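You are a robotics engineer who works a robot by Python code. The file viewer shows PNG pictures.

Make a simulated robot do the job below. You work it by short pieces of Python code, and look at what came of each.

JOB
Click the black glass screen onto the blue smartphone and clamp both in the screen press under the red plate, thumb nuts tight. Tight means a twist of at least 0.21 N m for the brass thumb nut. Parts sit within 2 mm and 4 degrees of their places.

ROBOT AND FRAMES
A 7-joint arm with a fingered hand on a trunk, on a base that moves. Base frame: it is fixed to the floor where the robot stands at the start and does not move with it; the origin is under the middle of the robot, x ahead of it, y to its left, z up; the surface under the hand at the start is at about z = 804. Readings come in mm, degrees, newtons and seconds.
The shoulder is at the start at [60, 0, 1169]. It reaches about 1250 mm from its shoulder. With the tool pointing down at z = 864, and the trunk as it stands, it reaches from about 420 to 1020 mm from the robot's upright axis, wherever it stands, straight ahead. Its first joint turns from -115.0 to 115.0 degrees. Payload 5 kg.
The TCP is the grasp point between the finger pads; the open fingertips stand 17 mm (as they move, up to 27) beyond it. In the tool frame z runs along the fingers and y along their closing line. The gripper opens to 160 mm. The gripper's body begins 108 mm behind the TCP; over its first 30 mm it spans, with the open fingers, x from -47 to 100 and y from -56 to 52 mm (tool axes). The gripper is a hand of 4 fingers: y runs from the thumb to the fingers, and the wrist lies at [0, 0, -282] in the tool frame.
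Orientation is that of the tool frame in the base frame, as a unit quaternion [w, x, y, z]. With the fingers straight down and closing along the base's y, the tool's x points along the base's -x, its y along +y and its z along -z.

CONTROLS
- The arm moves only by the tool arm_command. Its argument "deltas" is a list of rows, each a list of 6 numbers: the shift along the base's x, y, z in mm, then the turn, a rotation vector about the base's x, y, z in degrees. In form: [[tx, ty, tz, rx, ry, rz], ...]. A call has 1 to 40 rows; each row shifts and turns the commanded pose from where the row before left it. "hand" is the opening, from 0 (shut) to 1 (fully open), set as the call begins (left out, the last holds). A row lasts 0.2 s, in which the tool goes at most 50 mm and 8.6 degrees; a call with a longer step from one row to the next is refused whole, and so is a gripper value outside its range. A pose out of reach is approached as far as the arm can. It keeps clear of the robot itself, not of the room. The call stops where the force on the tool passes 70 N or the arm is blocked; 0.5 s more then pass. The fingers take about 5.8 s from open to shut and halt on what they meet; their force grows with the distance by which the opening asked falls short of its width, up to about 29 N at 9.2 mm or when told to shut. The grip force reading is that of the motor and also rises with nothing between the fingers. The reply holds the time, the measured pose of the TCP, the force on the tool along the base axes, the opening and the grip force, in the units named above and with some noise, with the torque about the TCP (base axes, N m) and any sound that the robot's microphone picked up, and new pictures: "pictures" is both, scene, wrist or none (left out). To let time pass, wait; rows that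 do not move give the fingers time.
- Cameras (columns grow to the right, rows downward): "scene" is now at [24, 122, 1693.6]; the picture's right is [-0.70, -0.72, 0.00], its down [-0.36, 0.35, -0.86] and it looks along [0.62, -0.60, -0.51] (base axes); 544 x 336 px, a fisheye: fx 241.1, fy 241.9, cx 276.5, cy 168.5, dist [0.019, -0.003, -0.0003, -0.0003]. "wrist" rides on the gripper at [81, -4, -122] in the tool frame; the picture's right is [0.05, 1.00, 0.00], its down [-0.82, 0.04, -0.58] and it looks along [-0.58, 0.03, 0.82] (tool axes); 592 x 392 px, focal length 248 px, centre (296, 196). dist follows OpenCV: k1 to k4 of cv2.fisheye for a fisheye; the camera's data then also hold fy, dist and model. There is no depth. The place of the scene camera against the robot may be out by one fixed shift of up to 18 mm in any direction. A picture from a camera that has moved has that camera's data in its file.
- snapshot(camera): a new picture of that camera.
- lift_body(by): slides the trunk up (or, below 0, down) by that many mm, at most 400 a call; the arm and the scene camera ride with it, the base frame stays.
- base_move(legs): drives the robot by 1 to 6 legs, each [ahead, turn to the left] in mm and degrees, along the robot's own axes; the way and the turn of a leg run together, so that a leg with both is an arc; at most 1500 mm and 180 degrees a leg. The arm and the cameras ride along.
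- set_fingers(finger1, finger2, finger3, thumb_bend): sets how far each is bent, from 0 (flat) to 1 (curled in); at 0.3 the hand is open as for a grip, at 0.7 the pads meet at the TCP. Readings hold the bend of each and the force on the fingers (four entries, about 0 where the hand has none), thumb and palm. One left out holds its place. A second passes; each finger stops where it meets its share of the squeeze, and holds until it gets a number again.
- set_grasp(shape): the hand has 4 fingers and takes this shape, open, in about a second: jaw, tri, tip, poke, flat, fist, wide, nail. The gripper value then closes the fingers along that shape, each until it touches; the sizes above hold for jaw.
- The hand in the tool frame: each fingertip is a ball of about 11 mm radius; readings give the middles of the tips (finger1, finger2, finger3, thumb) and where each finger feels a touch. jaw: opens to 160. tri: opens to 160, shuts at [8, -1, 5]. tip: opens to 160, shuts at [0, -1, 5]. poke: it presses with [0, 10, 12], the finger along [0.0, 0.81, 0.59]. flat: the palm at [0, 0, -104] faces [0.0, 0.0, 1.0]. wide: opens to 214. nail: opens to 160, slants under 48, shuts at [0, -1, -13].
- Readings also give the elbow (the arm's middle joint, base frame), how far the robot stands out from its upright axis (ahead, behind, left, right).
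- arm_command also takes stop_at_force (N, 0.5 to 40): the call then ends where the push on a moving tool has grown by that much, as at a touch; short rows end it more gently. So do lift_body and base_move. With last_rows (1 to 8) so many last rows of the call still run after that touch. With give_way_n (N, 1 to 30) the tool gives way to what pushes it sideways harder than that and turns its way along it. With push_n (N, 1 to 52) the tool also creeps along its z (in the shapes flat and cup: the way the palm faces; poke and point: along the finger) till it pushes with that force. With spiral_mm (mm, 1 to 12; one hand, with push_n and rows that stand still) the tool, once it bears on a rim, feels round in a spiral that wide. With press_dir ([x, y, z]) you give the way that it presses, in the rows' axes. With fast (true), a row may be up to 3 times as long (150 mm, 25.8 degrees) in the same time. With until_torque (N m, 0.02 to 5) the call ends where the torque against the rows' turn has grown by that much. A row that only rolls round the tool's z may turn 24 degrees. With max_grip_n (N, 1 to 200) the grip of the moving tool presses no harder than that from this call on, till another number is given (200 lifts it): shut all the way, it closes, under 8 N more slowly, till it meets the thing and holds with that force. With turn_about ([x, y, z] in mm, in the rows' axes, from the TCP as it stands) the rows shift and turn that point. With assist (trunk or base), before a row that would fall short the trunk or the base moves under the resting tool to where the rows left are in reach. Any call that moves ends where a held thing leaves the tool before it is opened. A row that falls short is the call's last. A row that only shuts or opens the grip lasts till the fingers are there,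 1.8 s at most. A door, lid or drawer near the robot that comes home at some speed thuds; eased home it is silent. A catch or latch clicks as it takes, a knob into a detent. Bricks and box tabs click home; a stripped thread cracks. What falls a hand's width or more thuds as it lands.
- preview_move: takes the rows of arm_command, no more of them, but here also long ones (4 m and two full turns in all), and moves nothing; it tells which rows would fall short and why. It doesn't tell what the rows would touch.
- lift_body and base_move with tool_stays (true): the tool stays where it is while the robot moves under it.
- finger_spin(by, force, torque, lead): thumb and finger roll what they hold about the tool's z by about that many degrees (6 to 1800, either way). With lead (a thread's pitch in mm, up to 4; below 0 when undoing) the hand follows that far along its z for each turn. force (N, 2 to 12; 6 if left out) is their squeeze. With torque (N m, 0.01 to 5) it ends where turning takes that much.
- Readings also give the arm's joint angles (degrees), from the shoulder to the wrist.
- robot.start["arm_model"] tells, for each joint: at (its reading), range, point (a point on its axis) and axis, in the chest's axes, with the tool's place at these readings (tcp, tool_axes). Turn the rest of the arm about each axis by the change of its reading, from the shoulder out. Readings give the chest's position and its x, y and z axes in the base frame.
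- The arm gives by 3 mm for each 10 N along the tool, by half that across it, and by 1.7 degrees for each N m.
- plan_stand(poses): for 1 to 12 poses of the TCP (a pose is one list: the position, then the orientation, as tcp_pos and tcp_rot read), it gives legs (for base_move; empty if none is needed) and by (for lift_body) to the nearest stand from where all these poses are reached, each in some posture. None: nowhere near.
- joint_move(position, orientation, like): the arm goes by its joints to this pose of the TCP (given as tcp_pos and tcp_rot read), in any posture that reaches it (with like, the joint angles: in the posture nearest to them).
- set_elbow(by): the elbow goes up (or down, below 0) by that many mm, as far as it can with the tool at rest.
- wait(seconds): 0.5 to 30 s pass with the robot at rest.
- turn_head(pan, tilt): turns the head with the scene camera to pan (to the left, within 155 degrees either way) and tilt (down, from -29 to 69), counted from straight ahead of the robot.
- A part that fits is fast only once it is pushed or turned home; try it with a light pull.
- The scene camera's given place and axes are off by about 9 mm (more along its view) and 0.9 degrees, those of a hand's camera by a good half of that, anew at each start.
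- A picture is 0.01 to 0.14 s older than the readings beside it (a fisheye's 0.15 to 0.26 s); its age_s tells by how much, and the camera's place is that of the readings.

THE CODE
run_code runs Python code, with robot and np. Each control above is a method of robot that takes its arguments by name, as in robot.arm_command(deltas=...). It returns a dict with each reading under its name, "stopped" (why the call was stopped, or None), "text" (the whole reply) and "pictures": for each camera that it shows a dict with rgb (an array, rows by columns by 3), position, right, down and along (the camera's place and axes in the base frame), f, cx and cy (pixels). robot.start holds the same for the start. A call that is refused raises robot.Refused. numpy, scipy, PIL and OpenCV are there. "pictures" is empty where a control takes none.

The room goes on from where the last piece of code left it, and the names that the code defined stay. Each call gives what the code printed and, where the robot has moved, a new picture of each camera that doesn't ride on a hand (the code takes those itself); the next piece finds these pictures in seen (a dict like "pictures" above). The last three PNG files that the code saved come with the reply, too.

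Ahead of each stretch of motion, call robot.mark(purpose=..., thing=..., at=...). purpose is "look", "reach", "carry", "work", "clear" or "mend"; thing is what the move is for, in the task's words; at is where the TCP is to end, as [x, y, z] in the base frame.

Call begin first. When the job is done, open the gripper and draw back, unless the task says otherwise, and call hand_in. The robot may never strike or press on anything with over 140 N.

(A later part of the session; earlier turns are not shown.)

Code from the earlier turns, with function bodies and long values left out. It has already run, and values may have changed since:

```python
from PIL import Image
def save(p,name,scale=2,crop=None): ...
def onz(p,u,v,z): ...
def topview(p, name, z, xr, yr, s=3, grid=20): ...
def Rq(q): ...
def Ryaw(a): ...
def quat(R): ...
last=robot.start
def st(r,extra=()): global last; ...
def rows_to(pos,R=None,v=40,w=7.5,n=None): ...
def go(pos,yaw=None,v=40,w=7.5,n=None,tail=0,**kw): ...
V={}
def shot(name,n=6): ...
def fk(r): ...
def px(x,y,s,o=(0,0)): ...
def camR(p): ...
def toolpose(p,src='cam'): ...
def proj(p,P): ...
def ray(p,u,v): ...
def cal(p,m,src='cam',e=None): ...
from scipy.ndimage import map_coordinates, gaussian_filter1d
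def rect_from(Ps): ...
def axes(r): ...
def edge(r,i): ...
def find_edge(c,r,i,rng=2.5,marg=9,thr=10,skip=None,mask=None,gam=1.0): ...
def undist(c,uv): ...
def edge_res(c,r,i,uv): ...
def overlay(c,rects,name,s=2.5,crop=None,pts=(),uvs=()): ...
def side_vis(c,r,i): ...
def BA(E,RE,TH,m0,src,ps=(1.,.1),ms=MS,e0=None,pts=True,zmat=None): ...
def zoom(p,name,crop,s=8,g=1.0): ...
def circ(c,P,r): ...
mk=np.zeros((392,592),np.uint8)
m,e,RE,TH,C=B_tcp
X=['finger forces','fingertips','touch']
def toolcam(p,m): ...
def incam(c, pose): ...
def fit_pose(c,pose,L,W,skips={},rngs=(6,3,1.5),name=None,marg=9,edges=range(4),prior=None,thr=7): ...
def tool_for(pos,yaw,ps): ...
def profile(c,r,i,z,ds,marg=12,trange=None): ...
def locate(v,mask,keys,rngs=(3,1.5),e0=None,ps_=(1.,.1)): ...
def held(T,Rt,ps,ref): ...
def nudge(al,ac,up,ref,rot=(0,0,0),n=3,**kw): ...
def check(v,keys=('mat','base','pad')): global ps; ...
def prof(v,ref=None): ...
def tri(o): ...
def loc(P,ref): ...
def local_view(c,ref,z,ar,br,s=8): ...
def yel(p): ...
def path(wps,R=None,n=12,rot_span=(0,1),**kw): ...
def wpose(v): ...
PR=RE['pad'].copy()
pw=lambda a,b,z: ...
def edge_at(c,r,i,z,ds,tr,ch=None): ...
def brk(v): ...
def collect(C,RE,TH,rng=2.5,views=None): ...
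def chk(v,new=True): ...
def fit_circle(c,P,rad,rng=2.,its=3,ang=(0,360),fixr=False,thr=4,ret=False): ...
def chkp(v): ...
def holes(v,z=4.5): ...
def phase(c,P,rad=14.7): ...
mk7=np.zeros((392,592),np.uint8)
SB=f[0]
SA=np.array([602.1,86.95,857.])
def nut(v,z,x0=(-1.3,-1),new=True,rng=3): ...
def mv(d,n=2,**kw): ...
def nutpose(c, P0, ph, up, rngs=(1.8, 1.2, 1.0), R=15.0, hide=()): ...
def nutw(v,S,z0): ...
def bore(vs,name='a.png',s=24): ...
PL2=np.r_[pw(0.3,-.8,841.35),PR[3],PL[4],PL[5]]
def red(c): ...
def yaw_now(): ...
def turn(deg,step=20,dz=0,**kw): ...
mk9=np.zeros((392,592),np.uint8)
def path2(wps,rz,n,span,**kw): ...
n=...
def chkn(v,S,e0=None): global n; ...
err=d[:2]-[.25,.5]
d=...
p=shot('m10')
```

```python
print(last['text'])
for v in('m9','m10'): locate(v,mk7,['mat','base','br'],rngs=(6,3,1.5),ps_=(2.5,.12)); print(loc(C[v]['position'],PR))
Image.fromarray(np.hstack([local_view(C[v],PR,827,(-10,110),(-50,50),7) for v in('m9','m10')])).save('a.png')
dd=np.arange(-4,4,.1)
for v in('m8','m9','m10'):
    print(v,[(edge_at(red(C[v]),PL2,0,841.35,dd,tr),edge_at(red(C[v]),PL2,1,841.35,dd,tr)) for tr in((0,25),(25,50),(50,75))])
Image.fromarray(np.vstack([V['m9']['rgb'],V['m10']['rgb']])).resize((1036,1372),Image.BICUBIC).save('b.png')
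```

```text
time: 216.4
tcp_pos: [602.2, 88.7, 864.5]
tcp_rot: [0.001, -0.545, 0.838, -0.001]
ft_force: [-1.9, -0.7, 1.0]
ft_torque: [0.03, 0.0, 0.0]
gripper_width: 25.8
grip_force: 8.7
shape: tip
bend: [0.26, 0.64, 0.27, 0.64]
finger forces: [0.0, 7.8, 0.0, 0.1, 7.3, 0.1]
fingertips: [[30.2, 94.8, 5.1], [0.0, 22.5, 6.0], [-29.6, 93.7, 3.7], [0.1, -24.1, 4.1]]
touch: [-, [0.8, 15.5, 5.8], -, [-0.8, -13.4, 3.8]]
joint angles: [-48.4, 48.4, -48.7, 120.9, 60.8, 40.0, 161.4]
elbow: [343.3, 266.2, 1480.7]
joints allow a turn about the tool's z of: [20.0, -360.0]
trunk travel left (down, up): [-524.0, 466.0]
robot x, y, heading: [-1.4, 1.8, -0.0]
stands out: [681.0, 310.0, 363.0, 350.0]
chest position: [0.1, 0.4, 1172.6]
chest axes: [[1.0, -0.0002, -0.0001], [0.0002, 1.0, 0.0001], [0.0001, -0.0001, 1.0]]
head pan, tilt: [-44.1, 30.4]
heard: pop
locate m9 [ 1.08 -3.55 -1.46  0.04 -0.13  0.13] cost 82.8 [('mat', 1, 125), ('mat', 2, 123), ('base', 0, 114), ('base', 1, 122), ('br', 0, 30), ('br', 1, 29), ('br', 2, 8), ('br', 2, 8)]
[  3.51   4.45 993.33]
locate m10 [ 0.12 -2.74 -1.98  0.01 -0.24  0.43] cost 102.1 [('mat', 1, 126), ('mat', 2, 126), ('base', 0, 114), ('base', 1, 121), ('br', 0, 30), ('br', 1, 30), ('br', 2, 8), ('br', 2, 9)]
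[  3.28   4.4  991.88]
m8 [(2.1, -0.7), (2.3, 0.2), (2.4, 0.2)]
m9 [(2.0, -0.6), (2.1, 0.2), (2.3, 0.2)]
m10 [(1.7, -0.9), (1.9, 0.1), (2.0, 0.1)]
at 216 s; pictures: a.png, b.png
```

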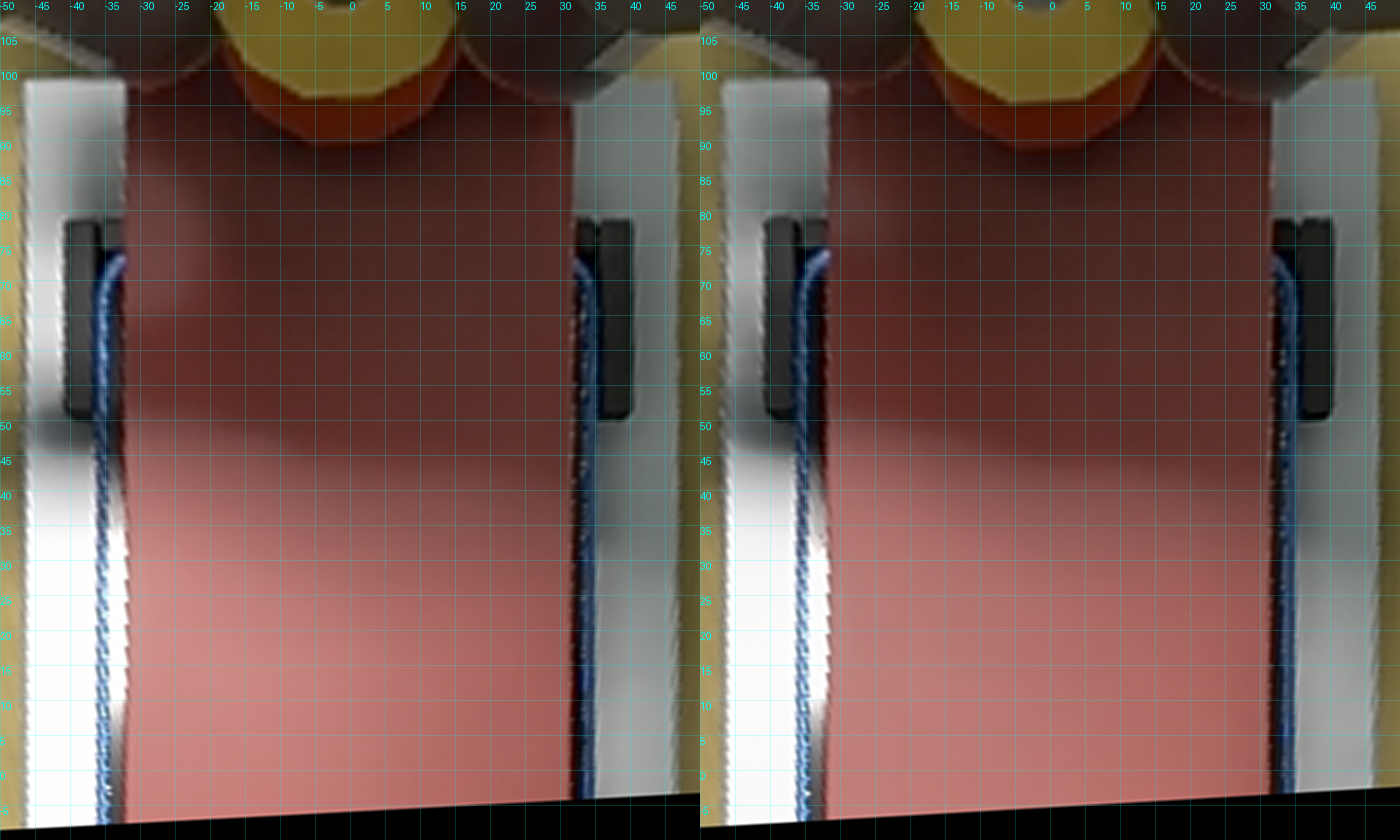

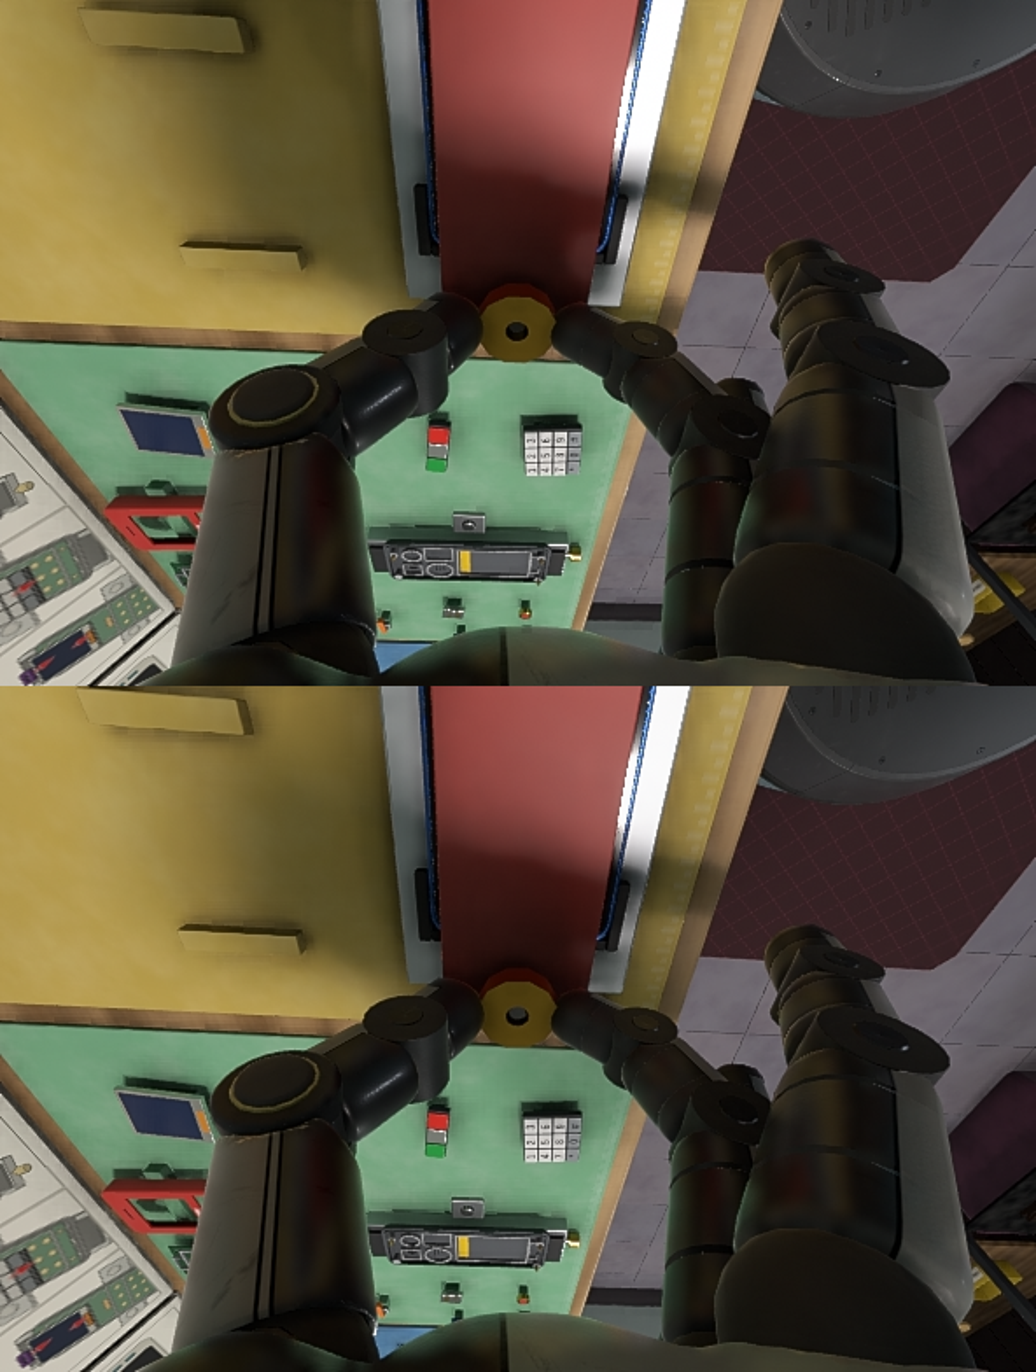

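```python
def lum(c):
    q=dict(c); y=c['rgbf']@np.array([.299,.587,.114],np.float32); q['rgbf']=np.stack([y,0*y,0*y],-1); return q
def edge_f(c,r,i,z,ds,tr):
    pr=profile(c,r,i,z,ds,trange=tr)
    if pr is None: return np.nan
    g=np.linalg.norm(gaussian_filter1d(pr,4,axis=0,order=1),axis=1); w=np.clip(g-.5*g.max(),0,None); return round(float((w*ds).sum()/w.sum()),2)
dd=np.arange(-3,3,.05)
mk10=mk.copy(); locate('r9',mk10,['mat','base','br'])
for v,tr in(('r8',(84,96)),('r9',(-92,-77)),('n1',(-101,-85)),('n7',(-92,-77)),('n9',(-86,-77)),('m6',(76,88)),('m7',(76,88)),('m8',(76,88)),('m9',(75,86)),('m10',(75,86))):
    c=lum(C[v]); e0_,e1_=edge_f(c,PL2,0,841.35,dd,tr),edge_f(c,PL2,1,841.35,dd,tr); B=RE['base']; b0,b1=edge_f(C[v],B,0,B[2],dd,tr),edge_f(C[v],B,1,B[2],dd,tr)
    h=c['position'][2]-841.35; print(v,e0_,e1_,'base',b0,b1,'plate z',round(c['position'][2]-h*PL2[5]/(PL2[5]+e0_+e1_),2),'centre',round((e0_-e1_)/2,2))
PP=np.r_[pw(0,0,826),PR[3],150,72]; ds=np.arange(-5,3.01,.5); print(ds)
for v in('m8','m9','m10'):
    for i in(0,1):
        for tr in((5,25),(30,48)):
            pr=profile(C[v],PP,i,826,ds,trange=tr); print(v,i,tr,pr[:,2].astype(int))
S1=robot.snapshot(camera='scene')['pictures']['scene']; save(S1,'a.png',10,(150,230,280,330))
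```

```text
locate r9 [ 0.6   0.97  0.24 -0.2  -0.18  0.02] cost 79.5 [('mat', 0, 47), ('mat', 1, 147), ('mat', 3, 100), ('base', 0, 152), ('base', 1, 143), ('base', 3, 23), ('br', 0, 25), ('br', 0, 18), ('br', 1, 19), ('br', 1, 19), ('br', 3, 7), ('br', 3, 7)]
r8 -0.16 0.14 base -0.02 -0.11 plate z 841.3 centre -0.15
r9 -0.13 0.31 base 0.97 0.83 plate z 841.93 centre -0.22
n1 0.3 -0.05 base 0.01 0.09 plate z 841.98 centre 0.17
n7 -0.47 0.38 base 0.18 0.21 plate z 841.09 centre -0.42
n9 0.25 0.3 base 0.3 0.16 plate z 842.78 centre -0.02
m6 1.58 -0.71 base 0.66 -0.11 plate z 843.9 centre 1.15
m7 1.57 -0.7 base 0.83 -0.11 plate z 843.83 centre 1.14
m8 1.58 -0.6 base 0.67 -0.09 plate z 844.1 centre 1.09
m9 1.52 -0.6 base 0.66 -0.09 plate z 843.74 centre 1.06
m10 1.08 -1.05 base 0.81 -0.11 plate z 841.43 centre 1.06
[-5.  -4.5 -4.  -3.5 -3.  -2.5 -2.  -1.5 -1.  -0.5  0.   0.5  1.   1.5  2.   2.5  3. ]
m8 0 (5, 25) [ 46  22   3   6  15  38  59  55  68 113 120 114 113 114 116 118 120]
m8 0 (30, 48) [32 21  6  4 11 27 38 42 49 58 58 55 55 57 60 62 65]
m8 1 (5, 25) [104 102 144 206 224 229 233 222 180 194 162 207 250 249 247 247 247]
m8 1 (30, 48) [ 73  72  84 108 123 136 146 146 115  99  89 129 176 176 169 167 167]
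m9 0 (5, 25) [ 52  34   7   4  18  51  67  55  75 115 113 110 110 112 115 117 119]
m9 0 (30, 48) [34 32 14  6 14 34 44 46 54 62 59 57 59 61 64 66 69]
m9 1 (5, 25) [109 108 119 196 230 236 238 232 184 203 166 206 253 254 254 254 254]
m9 1 (30, 48) [ 79  80  78  96 118 128 135 138 108  95  88 134 185 186 180 180 180]
m10 0 (5, 25) [ 47  22   4   9  23  57  75  60  78 123 120 116 116 118 120 122 123]
m10 0 (30, 48) [35 26  6  6 17 37 48 52 56 64 60 57 59 62 64 67 70]
m10 1 (5, 25) [ 95  95 140 209 225 231 233 229 184 196 161 189 250 252 250 249 249]
m10 1 (30, 48) [ 72  68  68  86  96 110 120 127  98  87  79 123 175 176 170 170 171]
at 216 s; pictures: a.png
```

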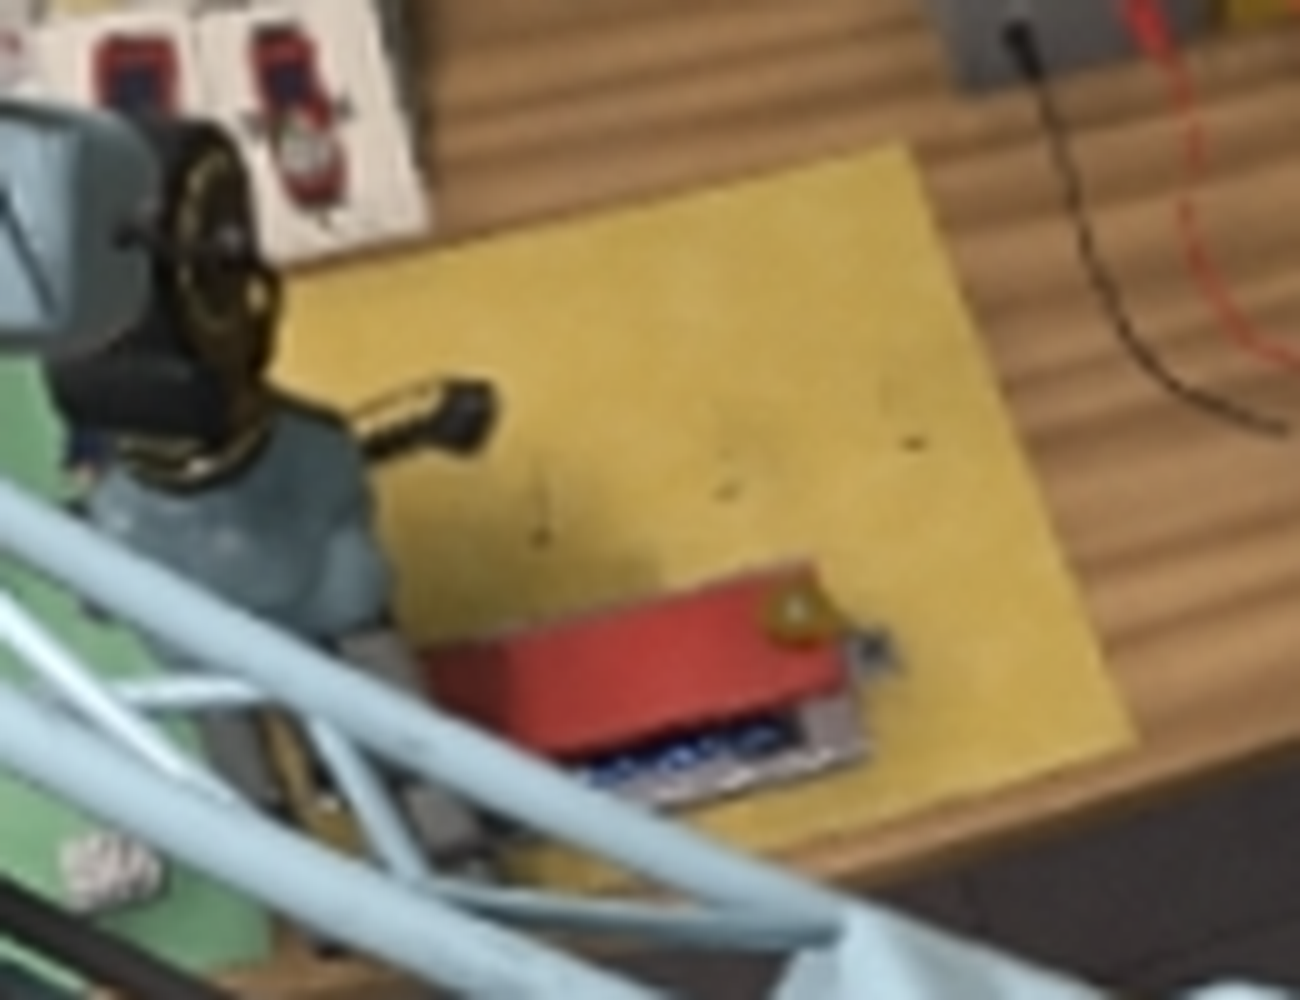

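```python
r=st(robot.arm_command(deltas=[[0]*6],hand=0.245))
r=turn(180,22.5)
p=shot('m11'); T,Rt=locate('m11',mk7,['mat','base'],rngs=(6,3,1.5),ps_=(2.5,.12))
overlay(C['m11'],[RE['base']],'a.png',2.5,pts=[SA,SB]); zoom(p,'b.png',(250,280,330,345),14,.7)
```

```text
t 217.9 pos [602.2  89.1 864.5] yaw,ty,tx [66.33 -0.16 -0.03] F [-0.4, -0.6, -0.3] T [0.03, 0.02, -0.01] w 38.3 g 0.0 stop None
    heard snap
t 220.1 pos [601.6  90.  862.7] yaw,ty,tx [-113.      0.32    0.06] F [0.4, -0.8, 0.5] T [-0.01, 0.0, -0.01] w 38.0 g 0.1 stop None
    finger forces [0.0, 0.0, 0.0, 0.0, 0.0, 0.0]
    fingertips [[29.2, 124.5, -15.2], [-0.1, 29.7, 7.9], [-29.8, 123.4, -14.7], [-0.1, -31.7, 3.5]]
    touch None
    joint angles [-15.8, 36.5, -7.8, 120.5, 11.8, 24.0, 21.7]
    joints allow a turn about the tool's z of [200.0, -260.0]
locate m11 [ 2.26  0.11 -2.64 -0.36  0.05  0.09] cost 76.8 [('mat', 1, 112), ('mat', 2, 327), ('mat', 3, 105), ('base', 0, 83), ('base', 1, 60), ('base', 3, 17)]
at 220 s; pictures: scene, a.png, b.png
```

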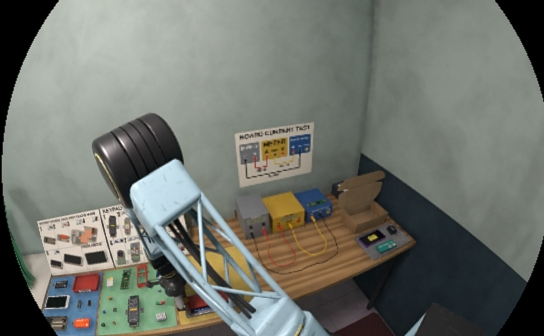

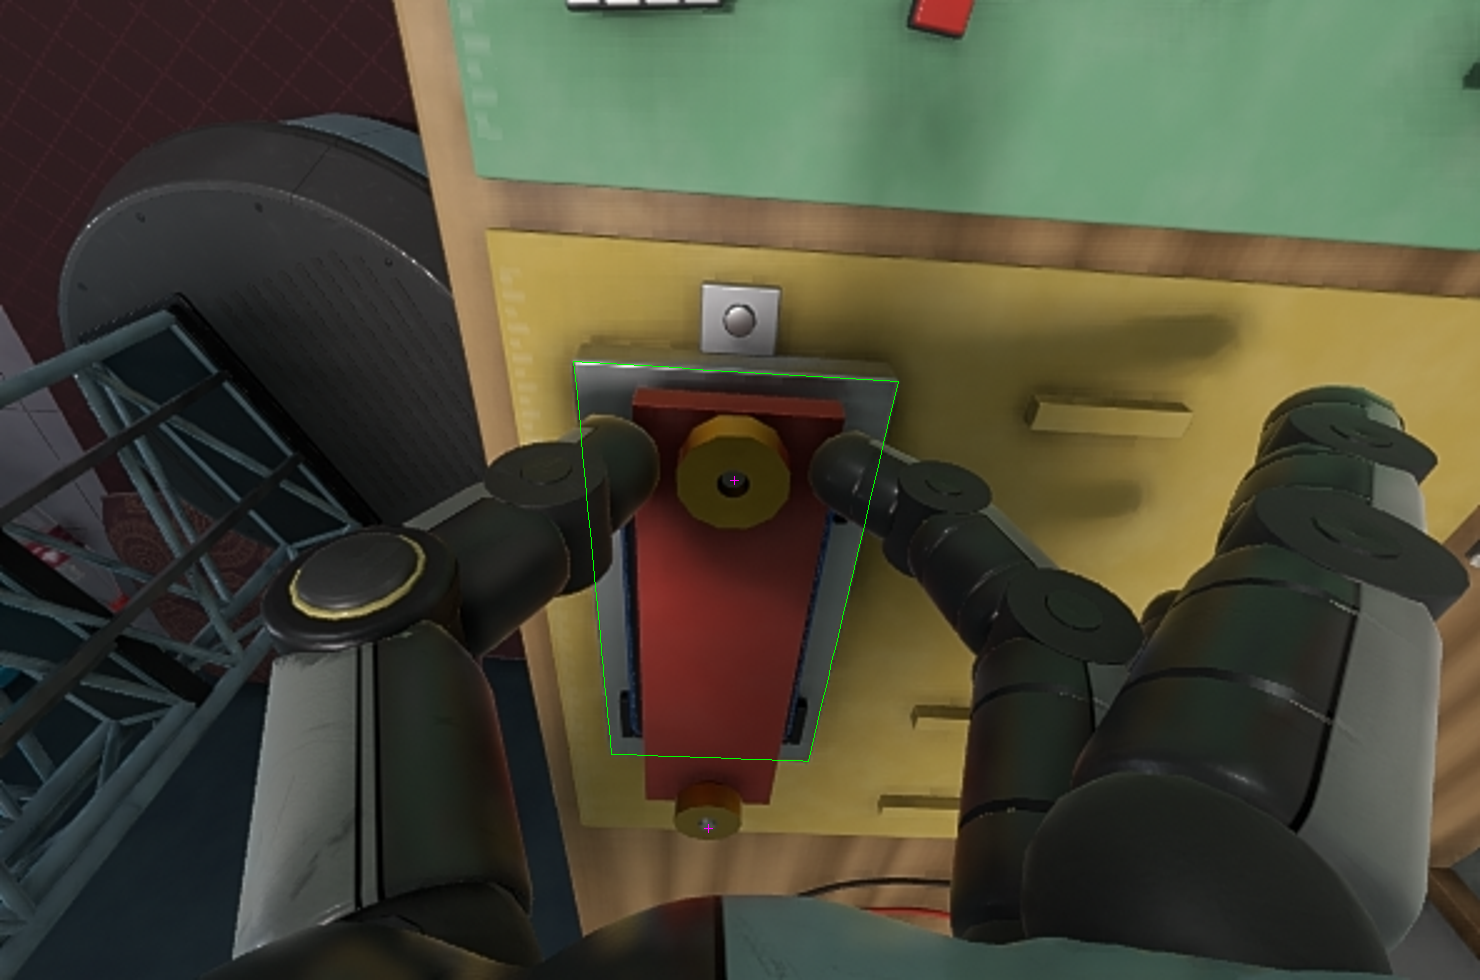

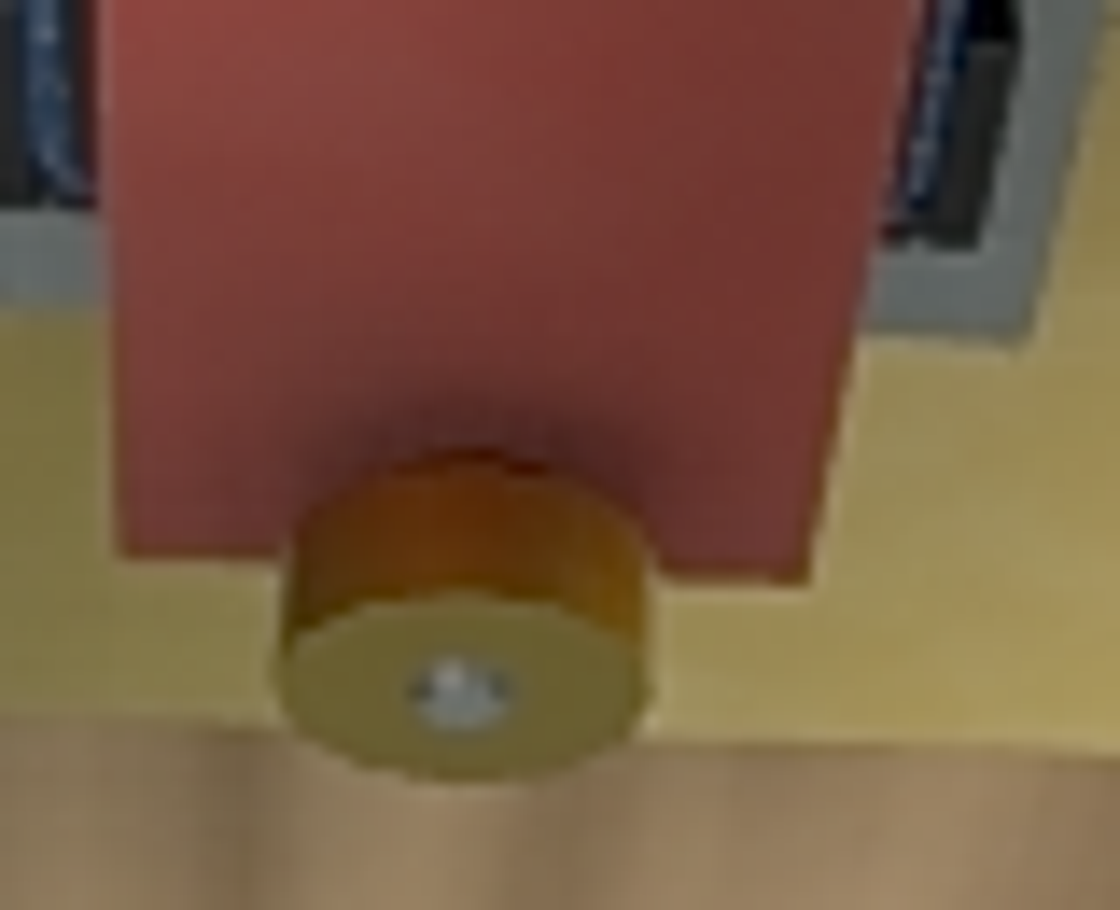

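```python
r=turn(180,22.5,dz=.3)
def where(v,S):
    p=shot(v); T,Rt=locate(v,mk7,['mat','base','br'],rngs=(6,3,1.5),ps_=(2.5,.12)); o=Rt.inv().apply(S-T); print('TCP',T,'stud in tool',o)
    c=lum(C[v]); dd=np.arange(-3,3,.05); e0_,e1_=edge_f(c,PL2,0,841.35,dd,(75,86)),edge_f(c,PL2,1,841.35,dd,(75,86)); h=c['position'][2]-841.35; print('plate z',round(c['position'][2]-h*PL2[5]/(PL2[5]+e0_+e1_),2))
    return T,Rt,o
T,Rt,o=where('m12',SA); bore(['m10','m12'])
```

```text
t 222.3 pos [602.8  87.5 862.2] yaw,ty,tx [66.74  0.   -0.41] F [0.9, -1.2, 1.6] T [0.01, 0.09, -0.01] w 39.0 g 0.1 stop None
    finger forces [0.0, 2.4, 0.1, 0.0, 0.0, 0.0]
    fingertips [[29.2, 124.5, -15.2], [-0.3, 29.5, 6.2], [-29.8, 123.4, -14.7], [-0.1, -31.7, 3.5]]
    touch [None, [-6.1, 27.9, 17.8], None, None]
    joint angles [17.7, 41.3, 32.8, 120.7, -45.1, 30.9, -107.9]
    joints allow a turn about the tool's z of [360.0, -80.0]
locate m12 [-0.29 -2.36 -0.68  0.07 -0.15  0.18] cost 78.6 [('mat', 1, 127), ('mat', 2, 139), ('base', 0, 113), ('base', 1, 124), ('br', 0, 30), ('br', 1, 29), ('br', 2, 9), ('br', 2, 8)]
TCP [602.51  85.14 861.52] stud in tool [-1.53  1.11  4.51]
plate z 842.82
m10 [-1.76  0.66  4.3 ]
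m12 [-3.27  1.3   4.3 ]
at 222 s; pictures: scene, a.png
```

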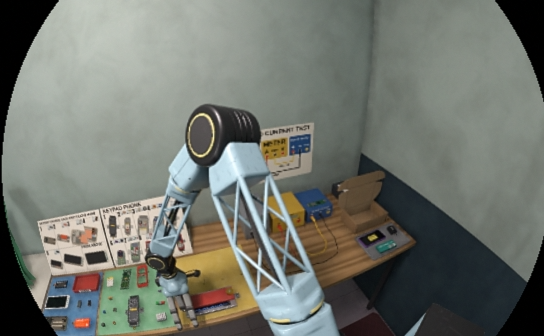

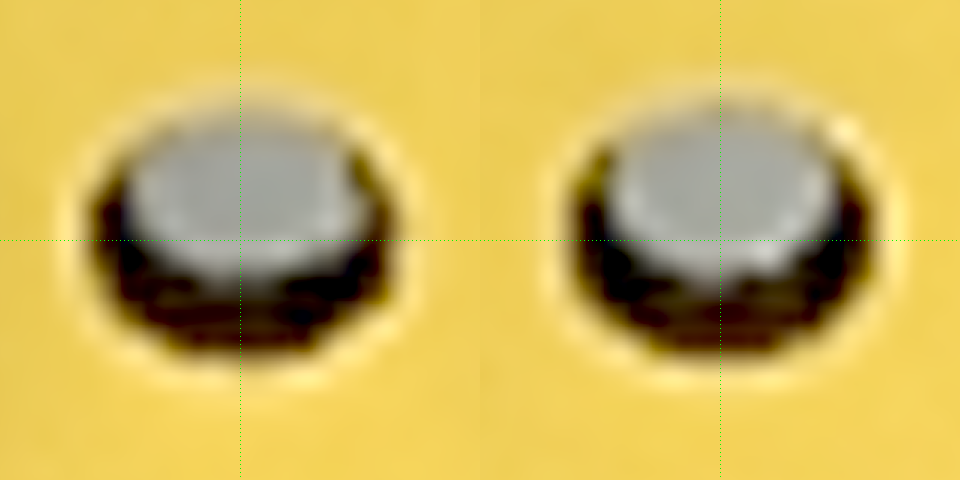

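```python
robot.mark(purpose='mend',thing='brass thumb nut',at=[529,-82,861])
path([[602,86,884],[575,25,897],[535,-68,893],[529.3,-82,881]],0.0,n=11,rot_span=(.15,1))
def find(v,z,guess=None):
    p=shot(v); c=toolcam(p,m); best=None
    for x in np.arange(-9,7,1.):
        for y in np.arange(-7,8,1.):
            th=np.radians(np.arange(0,360,7.5)); D=np.stack([np.cos(th),np.sin(th),0*th],1); uv=proj(c,np.array([x,y,z])+np.array([13.8,15.7])[:,None,None]*D)
            pr=np.stack([map_coordinates(c['rgbf'][...,k],[uv[...,1],uv[...,0]],order=1) for k in range(3)],-1); s=np.sqrt(np.linalg.norm(pr[0]-pr[1],axis=1)).mean()
            if best is None or s>best[0]: best=(s,x,y)
    f=fit_circle(c,[best[1],best[2],z],14.7,1.6); print(v,f); overlay(c,[],'a.png',2.5,pts=[f[0]]); return f[0]
n=find('k1',last['tcp_pos'][2]-.7-855.4)
```

```text
t 225.0 pos [528.7 -81.4 879. ] yaw,ty,tx [-0.46 -0.12  0.23] F [-0.4, -0.8, 0.0] T [-0.03, 0.01, 0.02] w 39.5 g 0.1 stop None
    heard pop
k1 (array([-0.78, -0.52, 22.9 ]), np.float64(14.75), 0.18, 72)
at 225 s; pictures: scene, a.png
```

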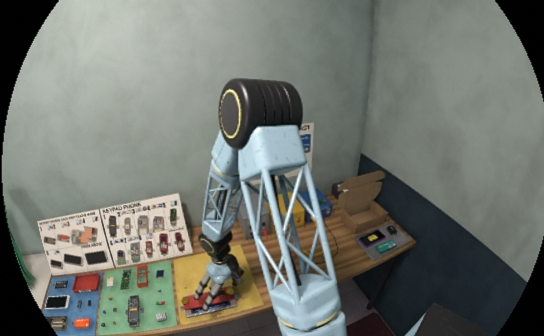

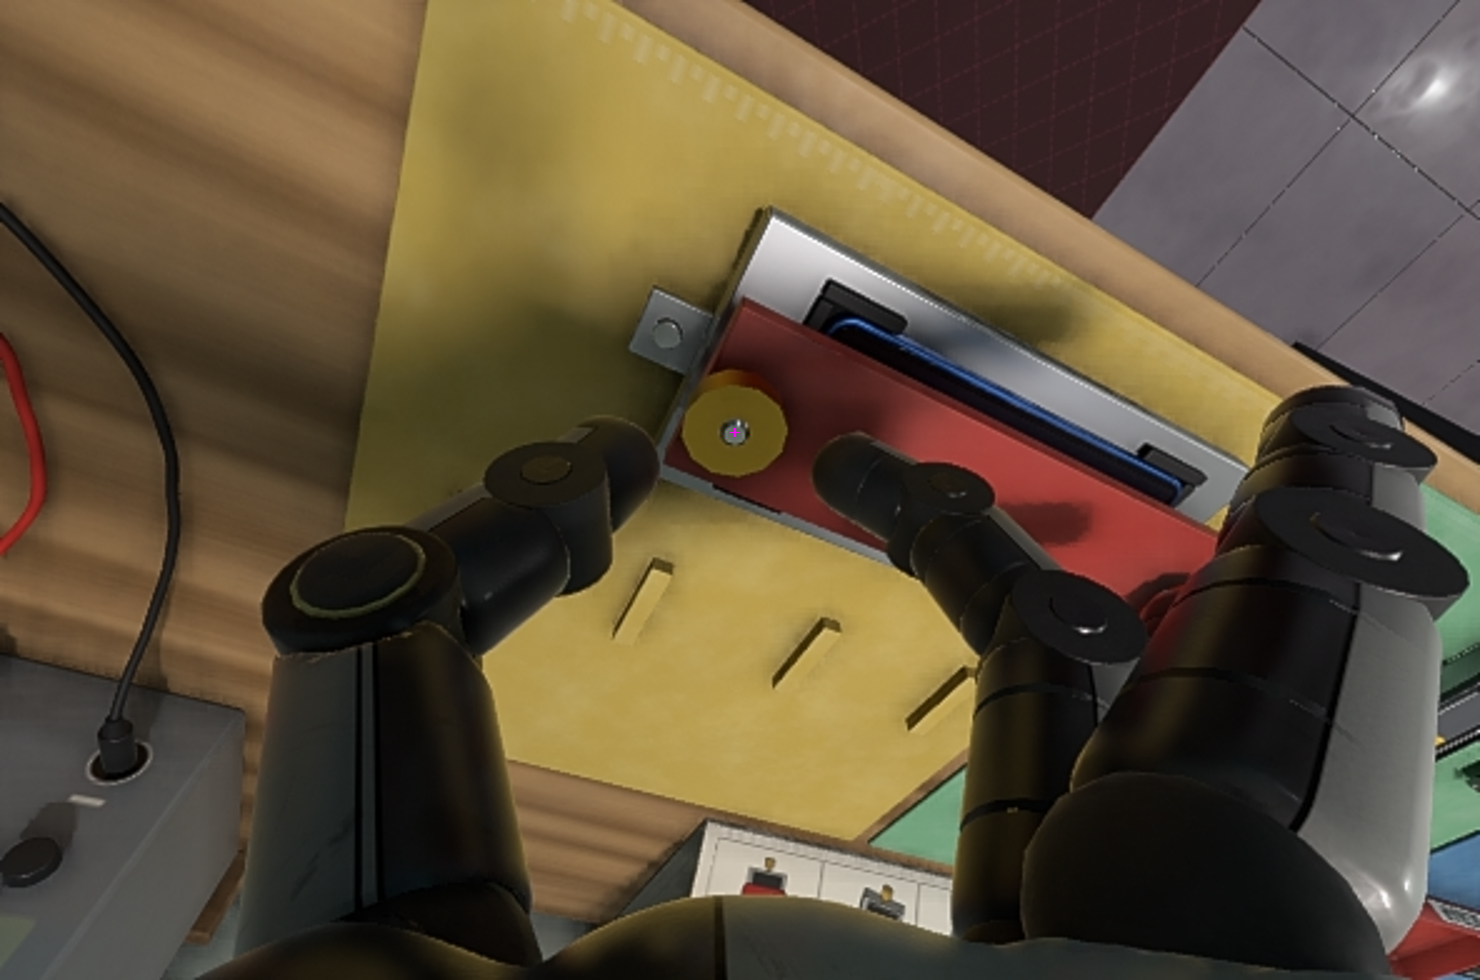

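```python
T,Rt=locate('k1',mk7,['mat','base'],rngs=(6,3,1.5),ps_=(2.5,.12)); print(T,Rt.inv().apply(SB-T))
def platez(v,trs,mask=None):
    c=C[v]; cl=loc(c['position'],PL2); dd=np.arange(-4,4,.05)
    for tr in trs:
        e0_,e1_=edge_f(c,PL2,0,841.35,dd,tr),edge_f(c,PL2,1,841.35,dd,tr); eb=edge_f(c,PL2,1 if cl[1]<0 else 0,830.4,dd,tr)
        print(v,tr,'+b',e0_,'-b',e1_,'near bottom',eb)
platez('k1',((-75,-60),(-60,-45),(25,45),(45,65),(65,80)))
overlay(C['k1'],[RE['base'],PL2],'a.png',6,(250,70,510,260),pts=[SB]); zoom(V['k1'],'b.png',(310,100,490,215),8,.6); zoom(V['n12'],'c.png',(310,100,490,215),8,.6)
```

```text
locate k1 [ 0.05 -0.65 -2.67 -0.02  0.89 -0.19] cost 127.3 [('mat', 0, 44), ('mat', 1, 185), ('mat', 2, 36), ('mat', 3, 152), ('base', 0, 16)]
[528.75 -82.05 876.33] [ 0.03 -0.07 19.34]
k1 (-75, -60) +b 0.57 -b 2.21 near bottom -0.74
k1 (-60, -45) +b -0.49 -b 2.05 near bottom -0.8
k1 (25, 45) +b 1.03 -b 0.44 near bottom -1.37
k1 (45, 65) +b -1.7 -b -1.21 near bottom -1.52
k1 (65, 80) +b -0.91 -b 0.47 near bottom -1.91
at 225 s; pictures: a.png, b.png, c.png
```

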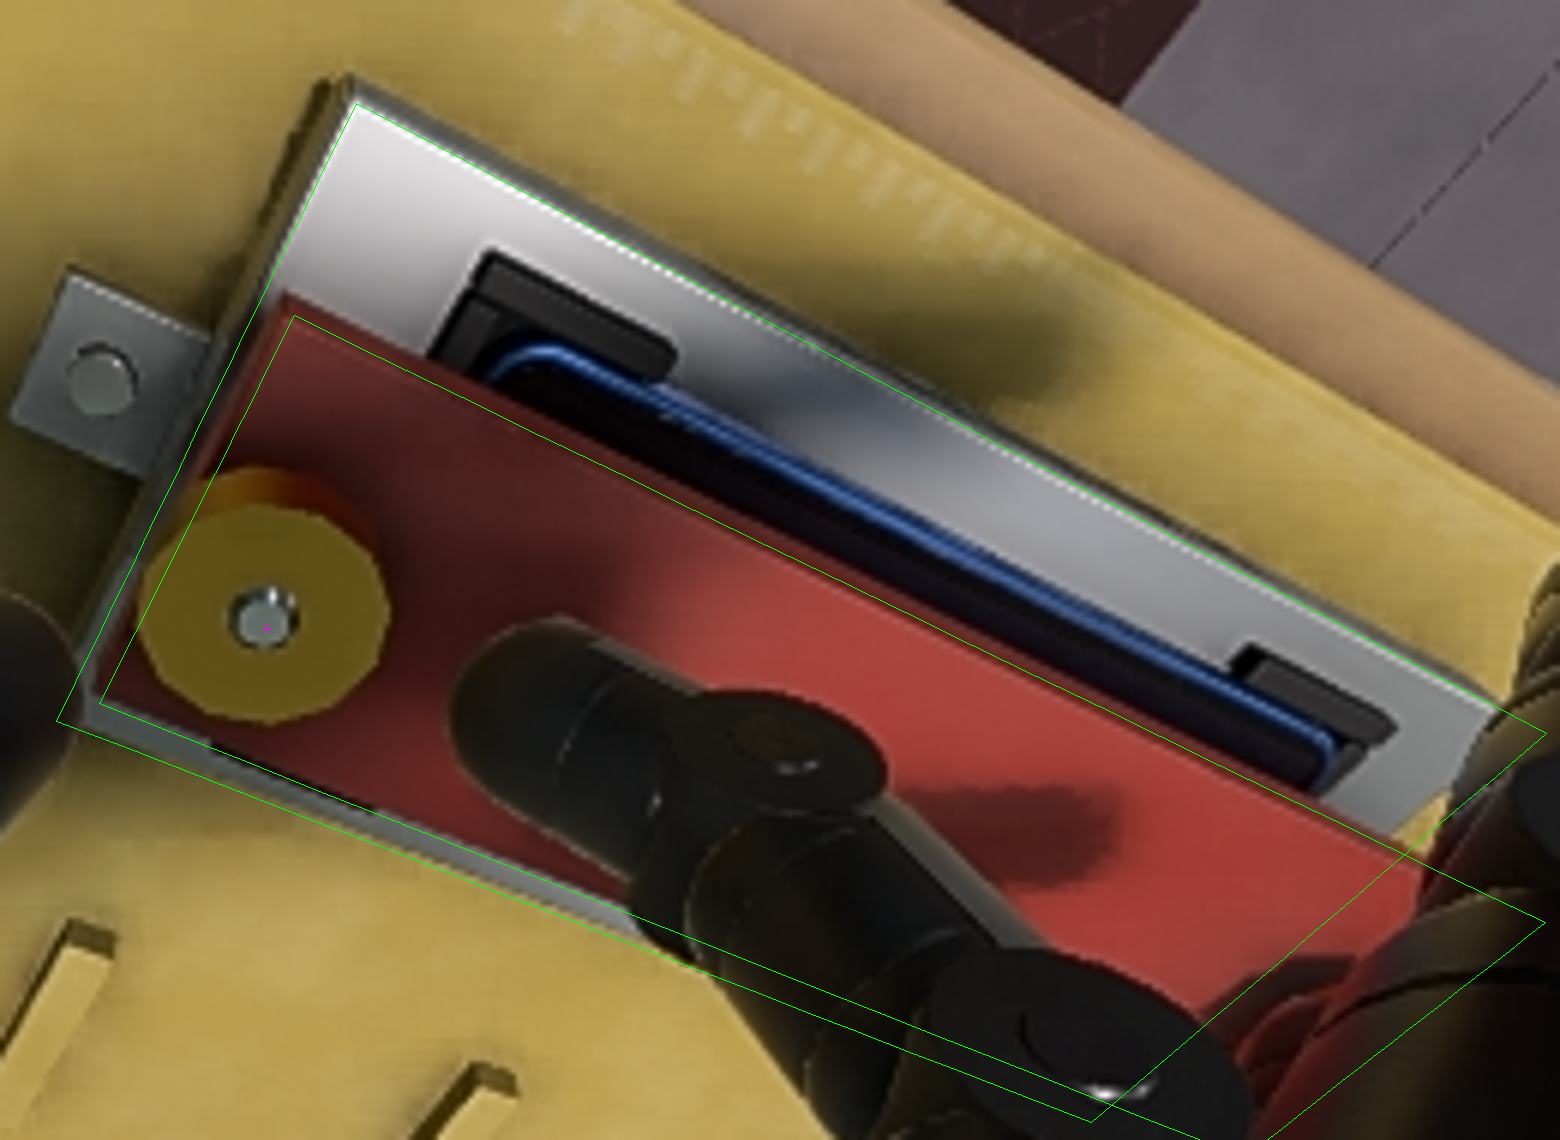

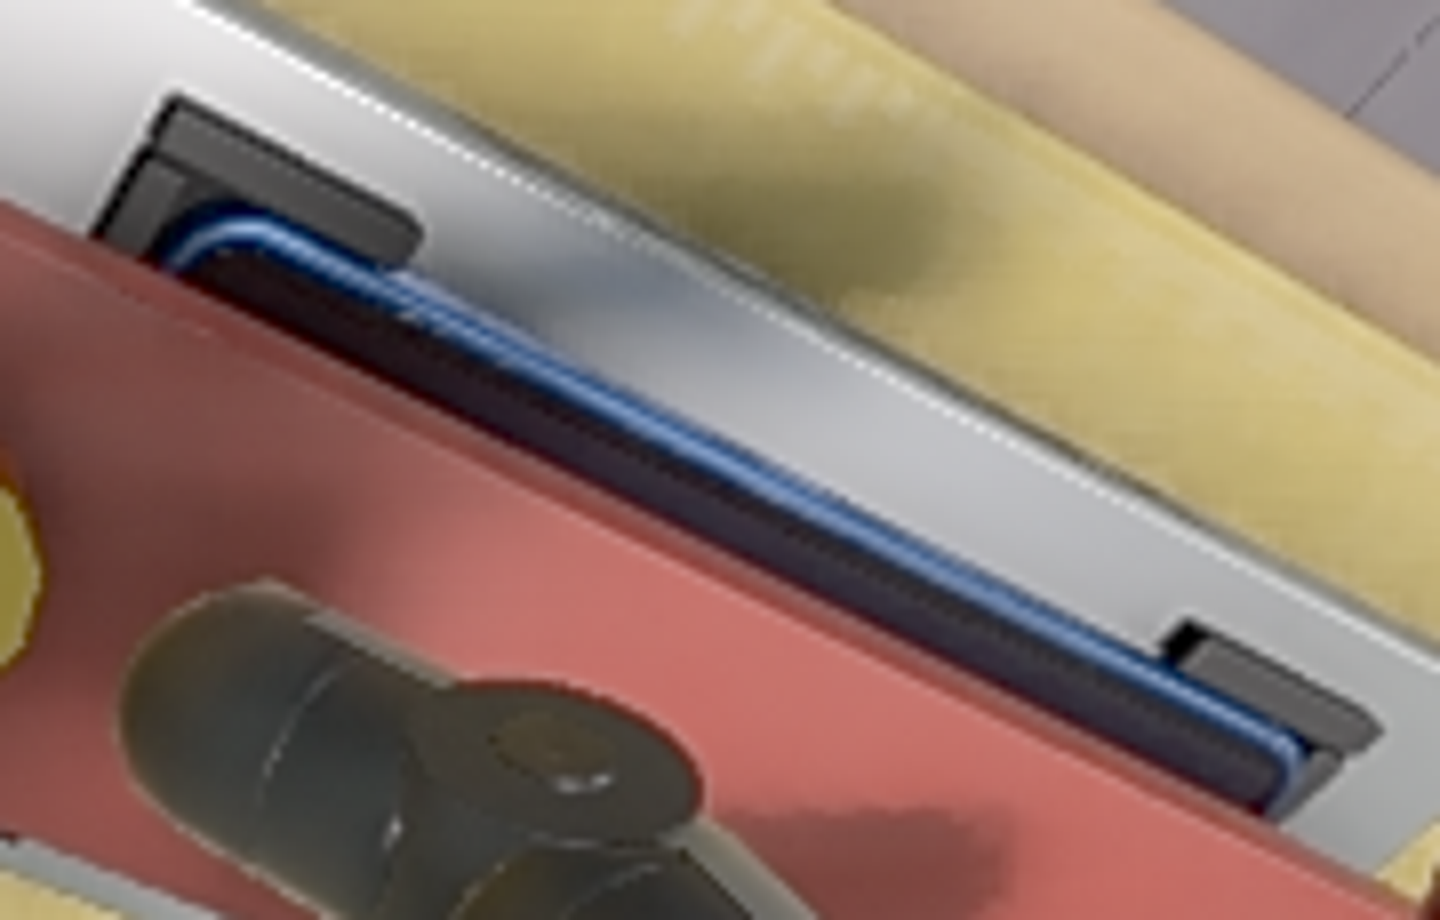

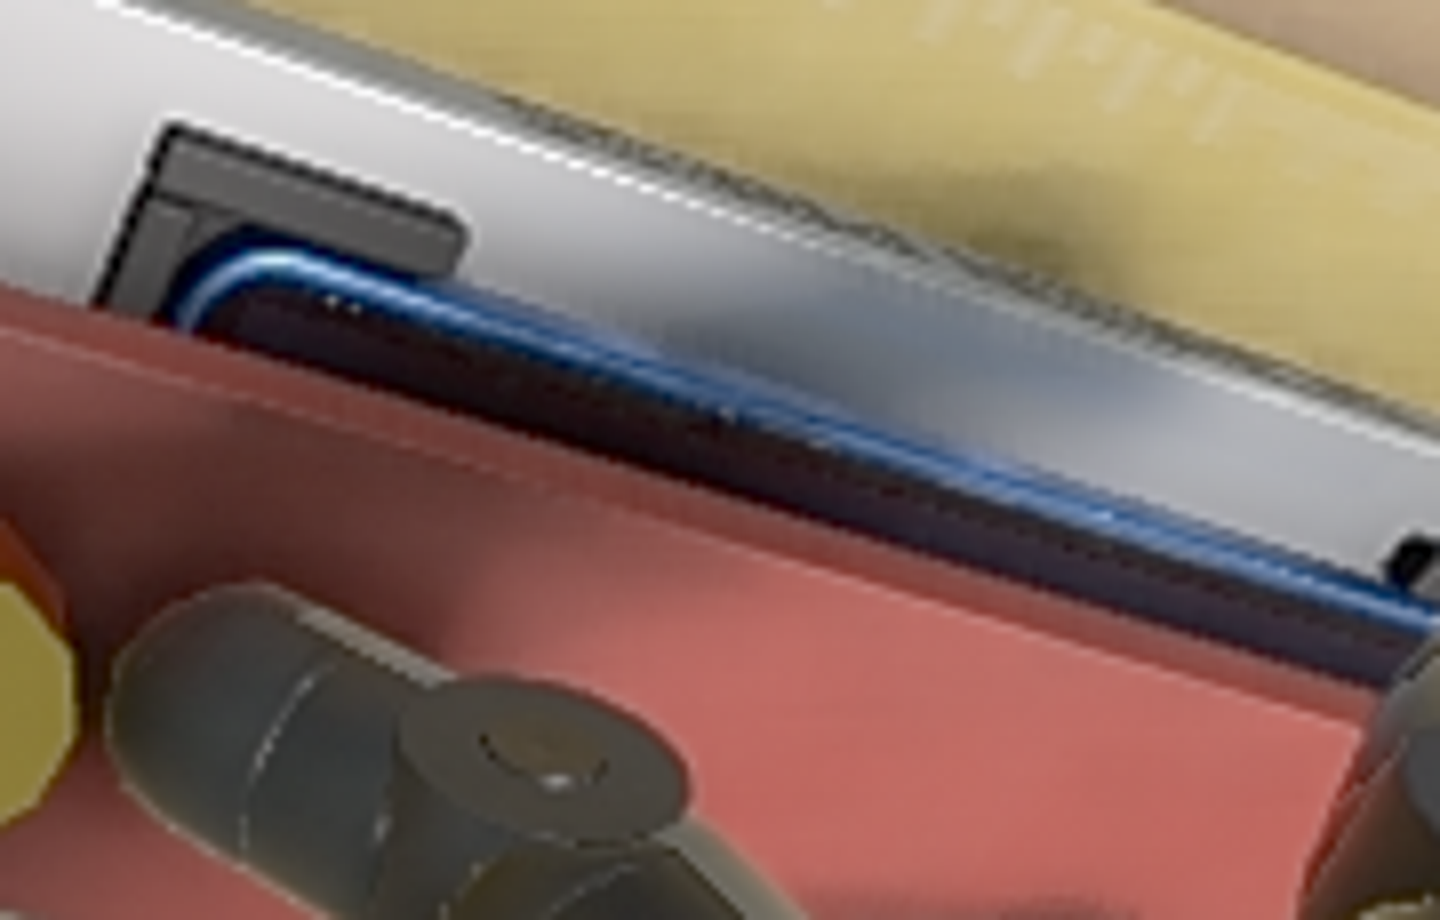

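```python
r=st(robot.arm_command(deltas=[[-.2,0,-4,0,0,0]]*4+[[0,0,-1.5,0,0,0]],stop_at_force=2),X); n=find('k2',last['tcp_pos'][2]-.7-855.4)
if np.linalg.norm(n[:2]-[-1.8,-.3])<3:
    d0=Rq(last['tcp_rot']).apply([(n[0]+1.8)*.7,(n[1]+.3)*.7,0])
    r=st(robot.arm_command(deltas=[[d0[0],d0[1],float(np.clip(861.3-last['tcp_pos'][2],-1.5,1)),0,0,0]]+[[0]*6]*4,hand=0,max_grip_n=16),X)
    r=turn(66,11)
    p=shot('k3'); T,Rt=locate('k3',mk9,['mat','base'],rngs=(6,3,1.5),ps_=(2.5,.12)); print(T)
    def farend(v):
        c=C[v]; dd=np.arange(-8,16,.1); ed=np.mean([edge_f(c,PL2,2,841.35,dd,tr) for tr in((19,26),(-26,-19))]); cl=loc(c['position'],PL2); B=RE['base']
        print(v,ed,'rise of far end',ed*(cl[2]-841.35)/(103.65+ed-cl[0]),'base',edge_f(c,B,2,B[2],np.arange(-5,5,.1),(36,46)))
    farend('n10'); farend('n13'); farend('k3')
    overlay(C['k3'],[RE['base'],PL2],'a.png',5,(190,130,410,350),pts=[SB,SA])
```

```text
t 226.4 pos [528.3 -81.  862.8] yaw,ty,tx [-0.34 -0.11  0.11] F [-0.5, 0.5, 0.3] T [-0.01, 0.0, 0.04] w 39.5 g 0.0 stop None
    finger forces [0.0, 0.0, 0.0, 0.1, 0.0, 0.1]
    fingertips [[29.2, 124.5, -15.2], [0.5, 30.2, 5.6], [-29.8, 123.4, -14.7], [-0.1, -31.7, 3.5]]
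    touch None
k2 (array([-2.63,  0.59,  6.7 ]), np.float64(14.76), 0.18, 72)
t 227.9 pos [530.2 -81.6 861.6] yaw,ty,tx [-0.34 -0.23  0.11] F [-0.5, -0.9, -0.5] T [-0.05, 0.0, 0.08] w 26.1 g 16.1 stop None
    finger forces [0.0, 12.9, 0.0, 0.1, 13.2, 0.0]
    fingertips [[30.6, 113.0, -6.9], [-0.5, 22.4, 5.6], [-29.9, 114.6, -6.7], [0.1, -24.5, 3.9]]
    touch [None, [-2.4, 15.0, 5.4], None, [0.7, -15.4, 5.8]]
t 229.5 pos [530.2 -81.9 861.8] yaw,ty,tx [65.76  0.   -0.  ] F [-1.3, -0.7, 1.4] T [-0.01, 0.01, -0.07] w 25.7 g 16.1 stop None
    finger forces [0.1, 14.2, 0.0, 0.1, 13.4, 0.0]
    fingertips [[30.0, 95.1, 3.1], [-0.5, 22.4, 5.6], [-30.4, 94.3, 4.5], [0.0, -23.8, 3.5]]
    touch [None, [-0.9, 13.4, 5.9], None, [0.4, -15.4, 6.2]]
    joint angles [37.3, 36.7, 31.6, 131.2, -49.5, 24.3, -120.0]
    joints allow a turn about the tool's z of [360.0, -70.0]
locate k3 [-6.4  -7.72 -1.07 -0.23 -0.38 -0.05] cost 134.1 [('mat', 0, 82), ('mat', 1, 188), ('mat', 2, 49), ('base', 0, 59), ('base', 1, 85), ('base', 2, 18)]
[523.8  -89.62 860.73]
n10 3.1100000000000003 rise of far end 1.6643747987067954 base 0.51
n13 14.25 rise of far end 7.010019619934999 base 0.3
k3 -1.62 rise of far end -0.8296195928478627 base 0.23
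at 230 s; pictures: scene, a.png
```

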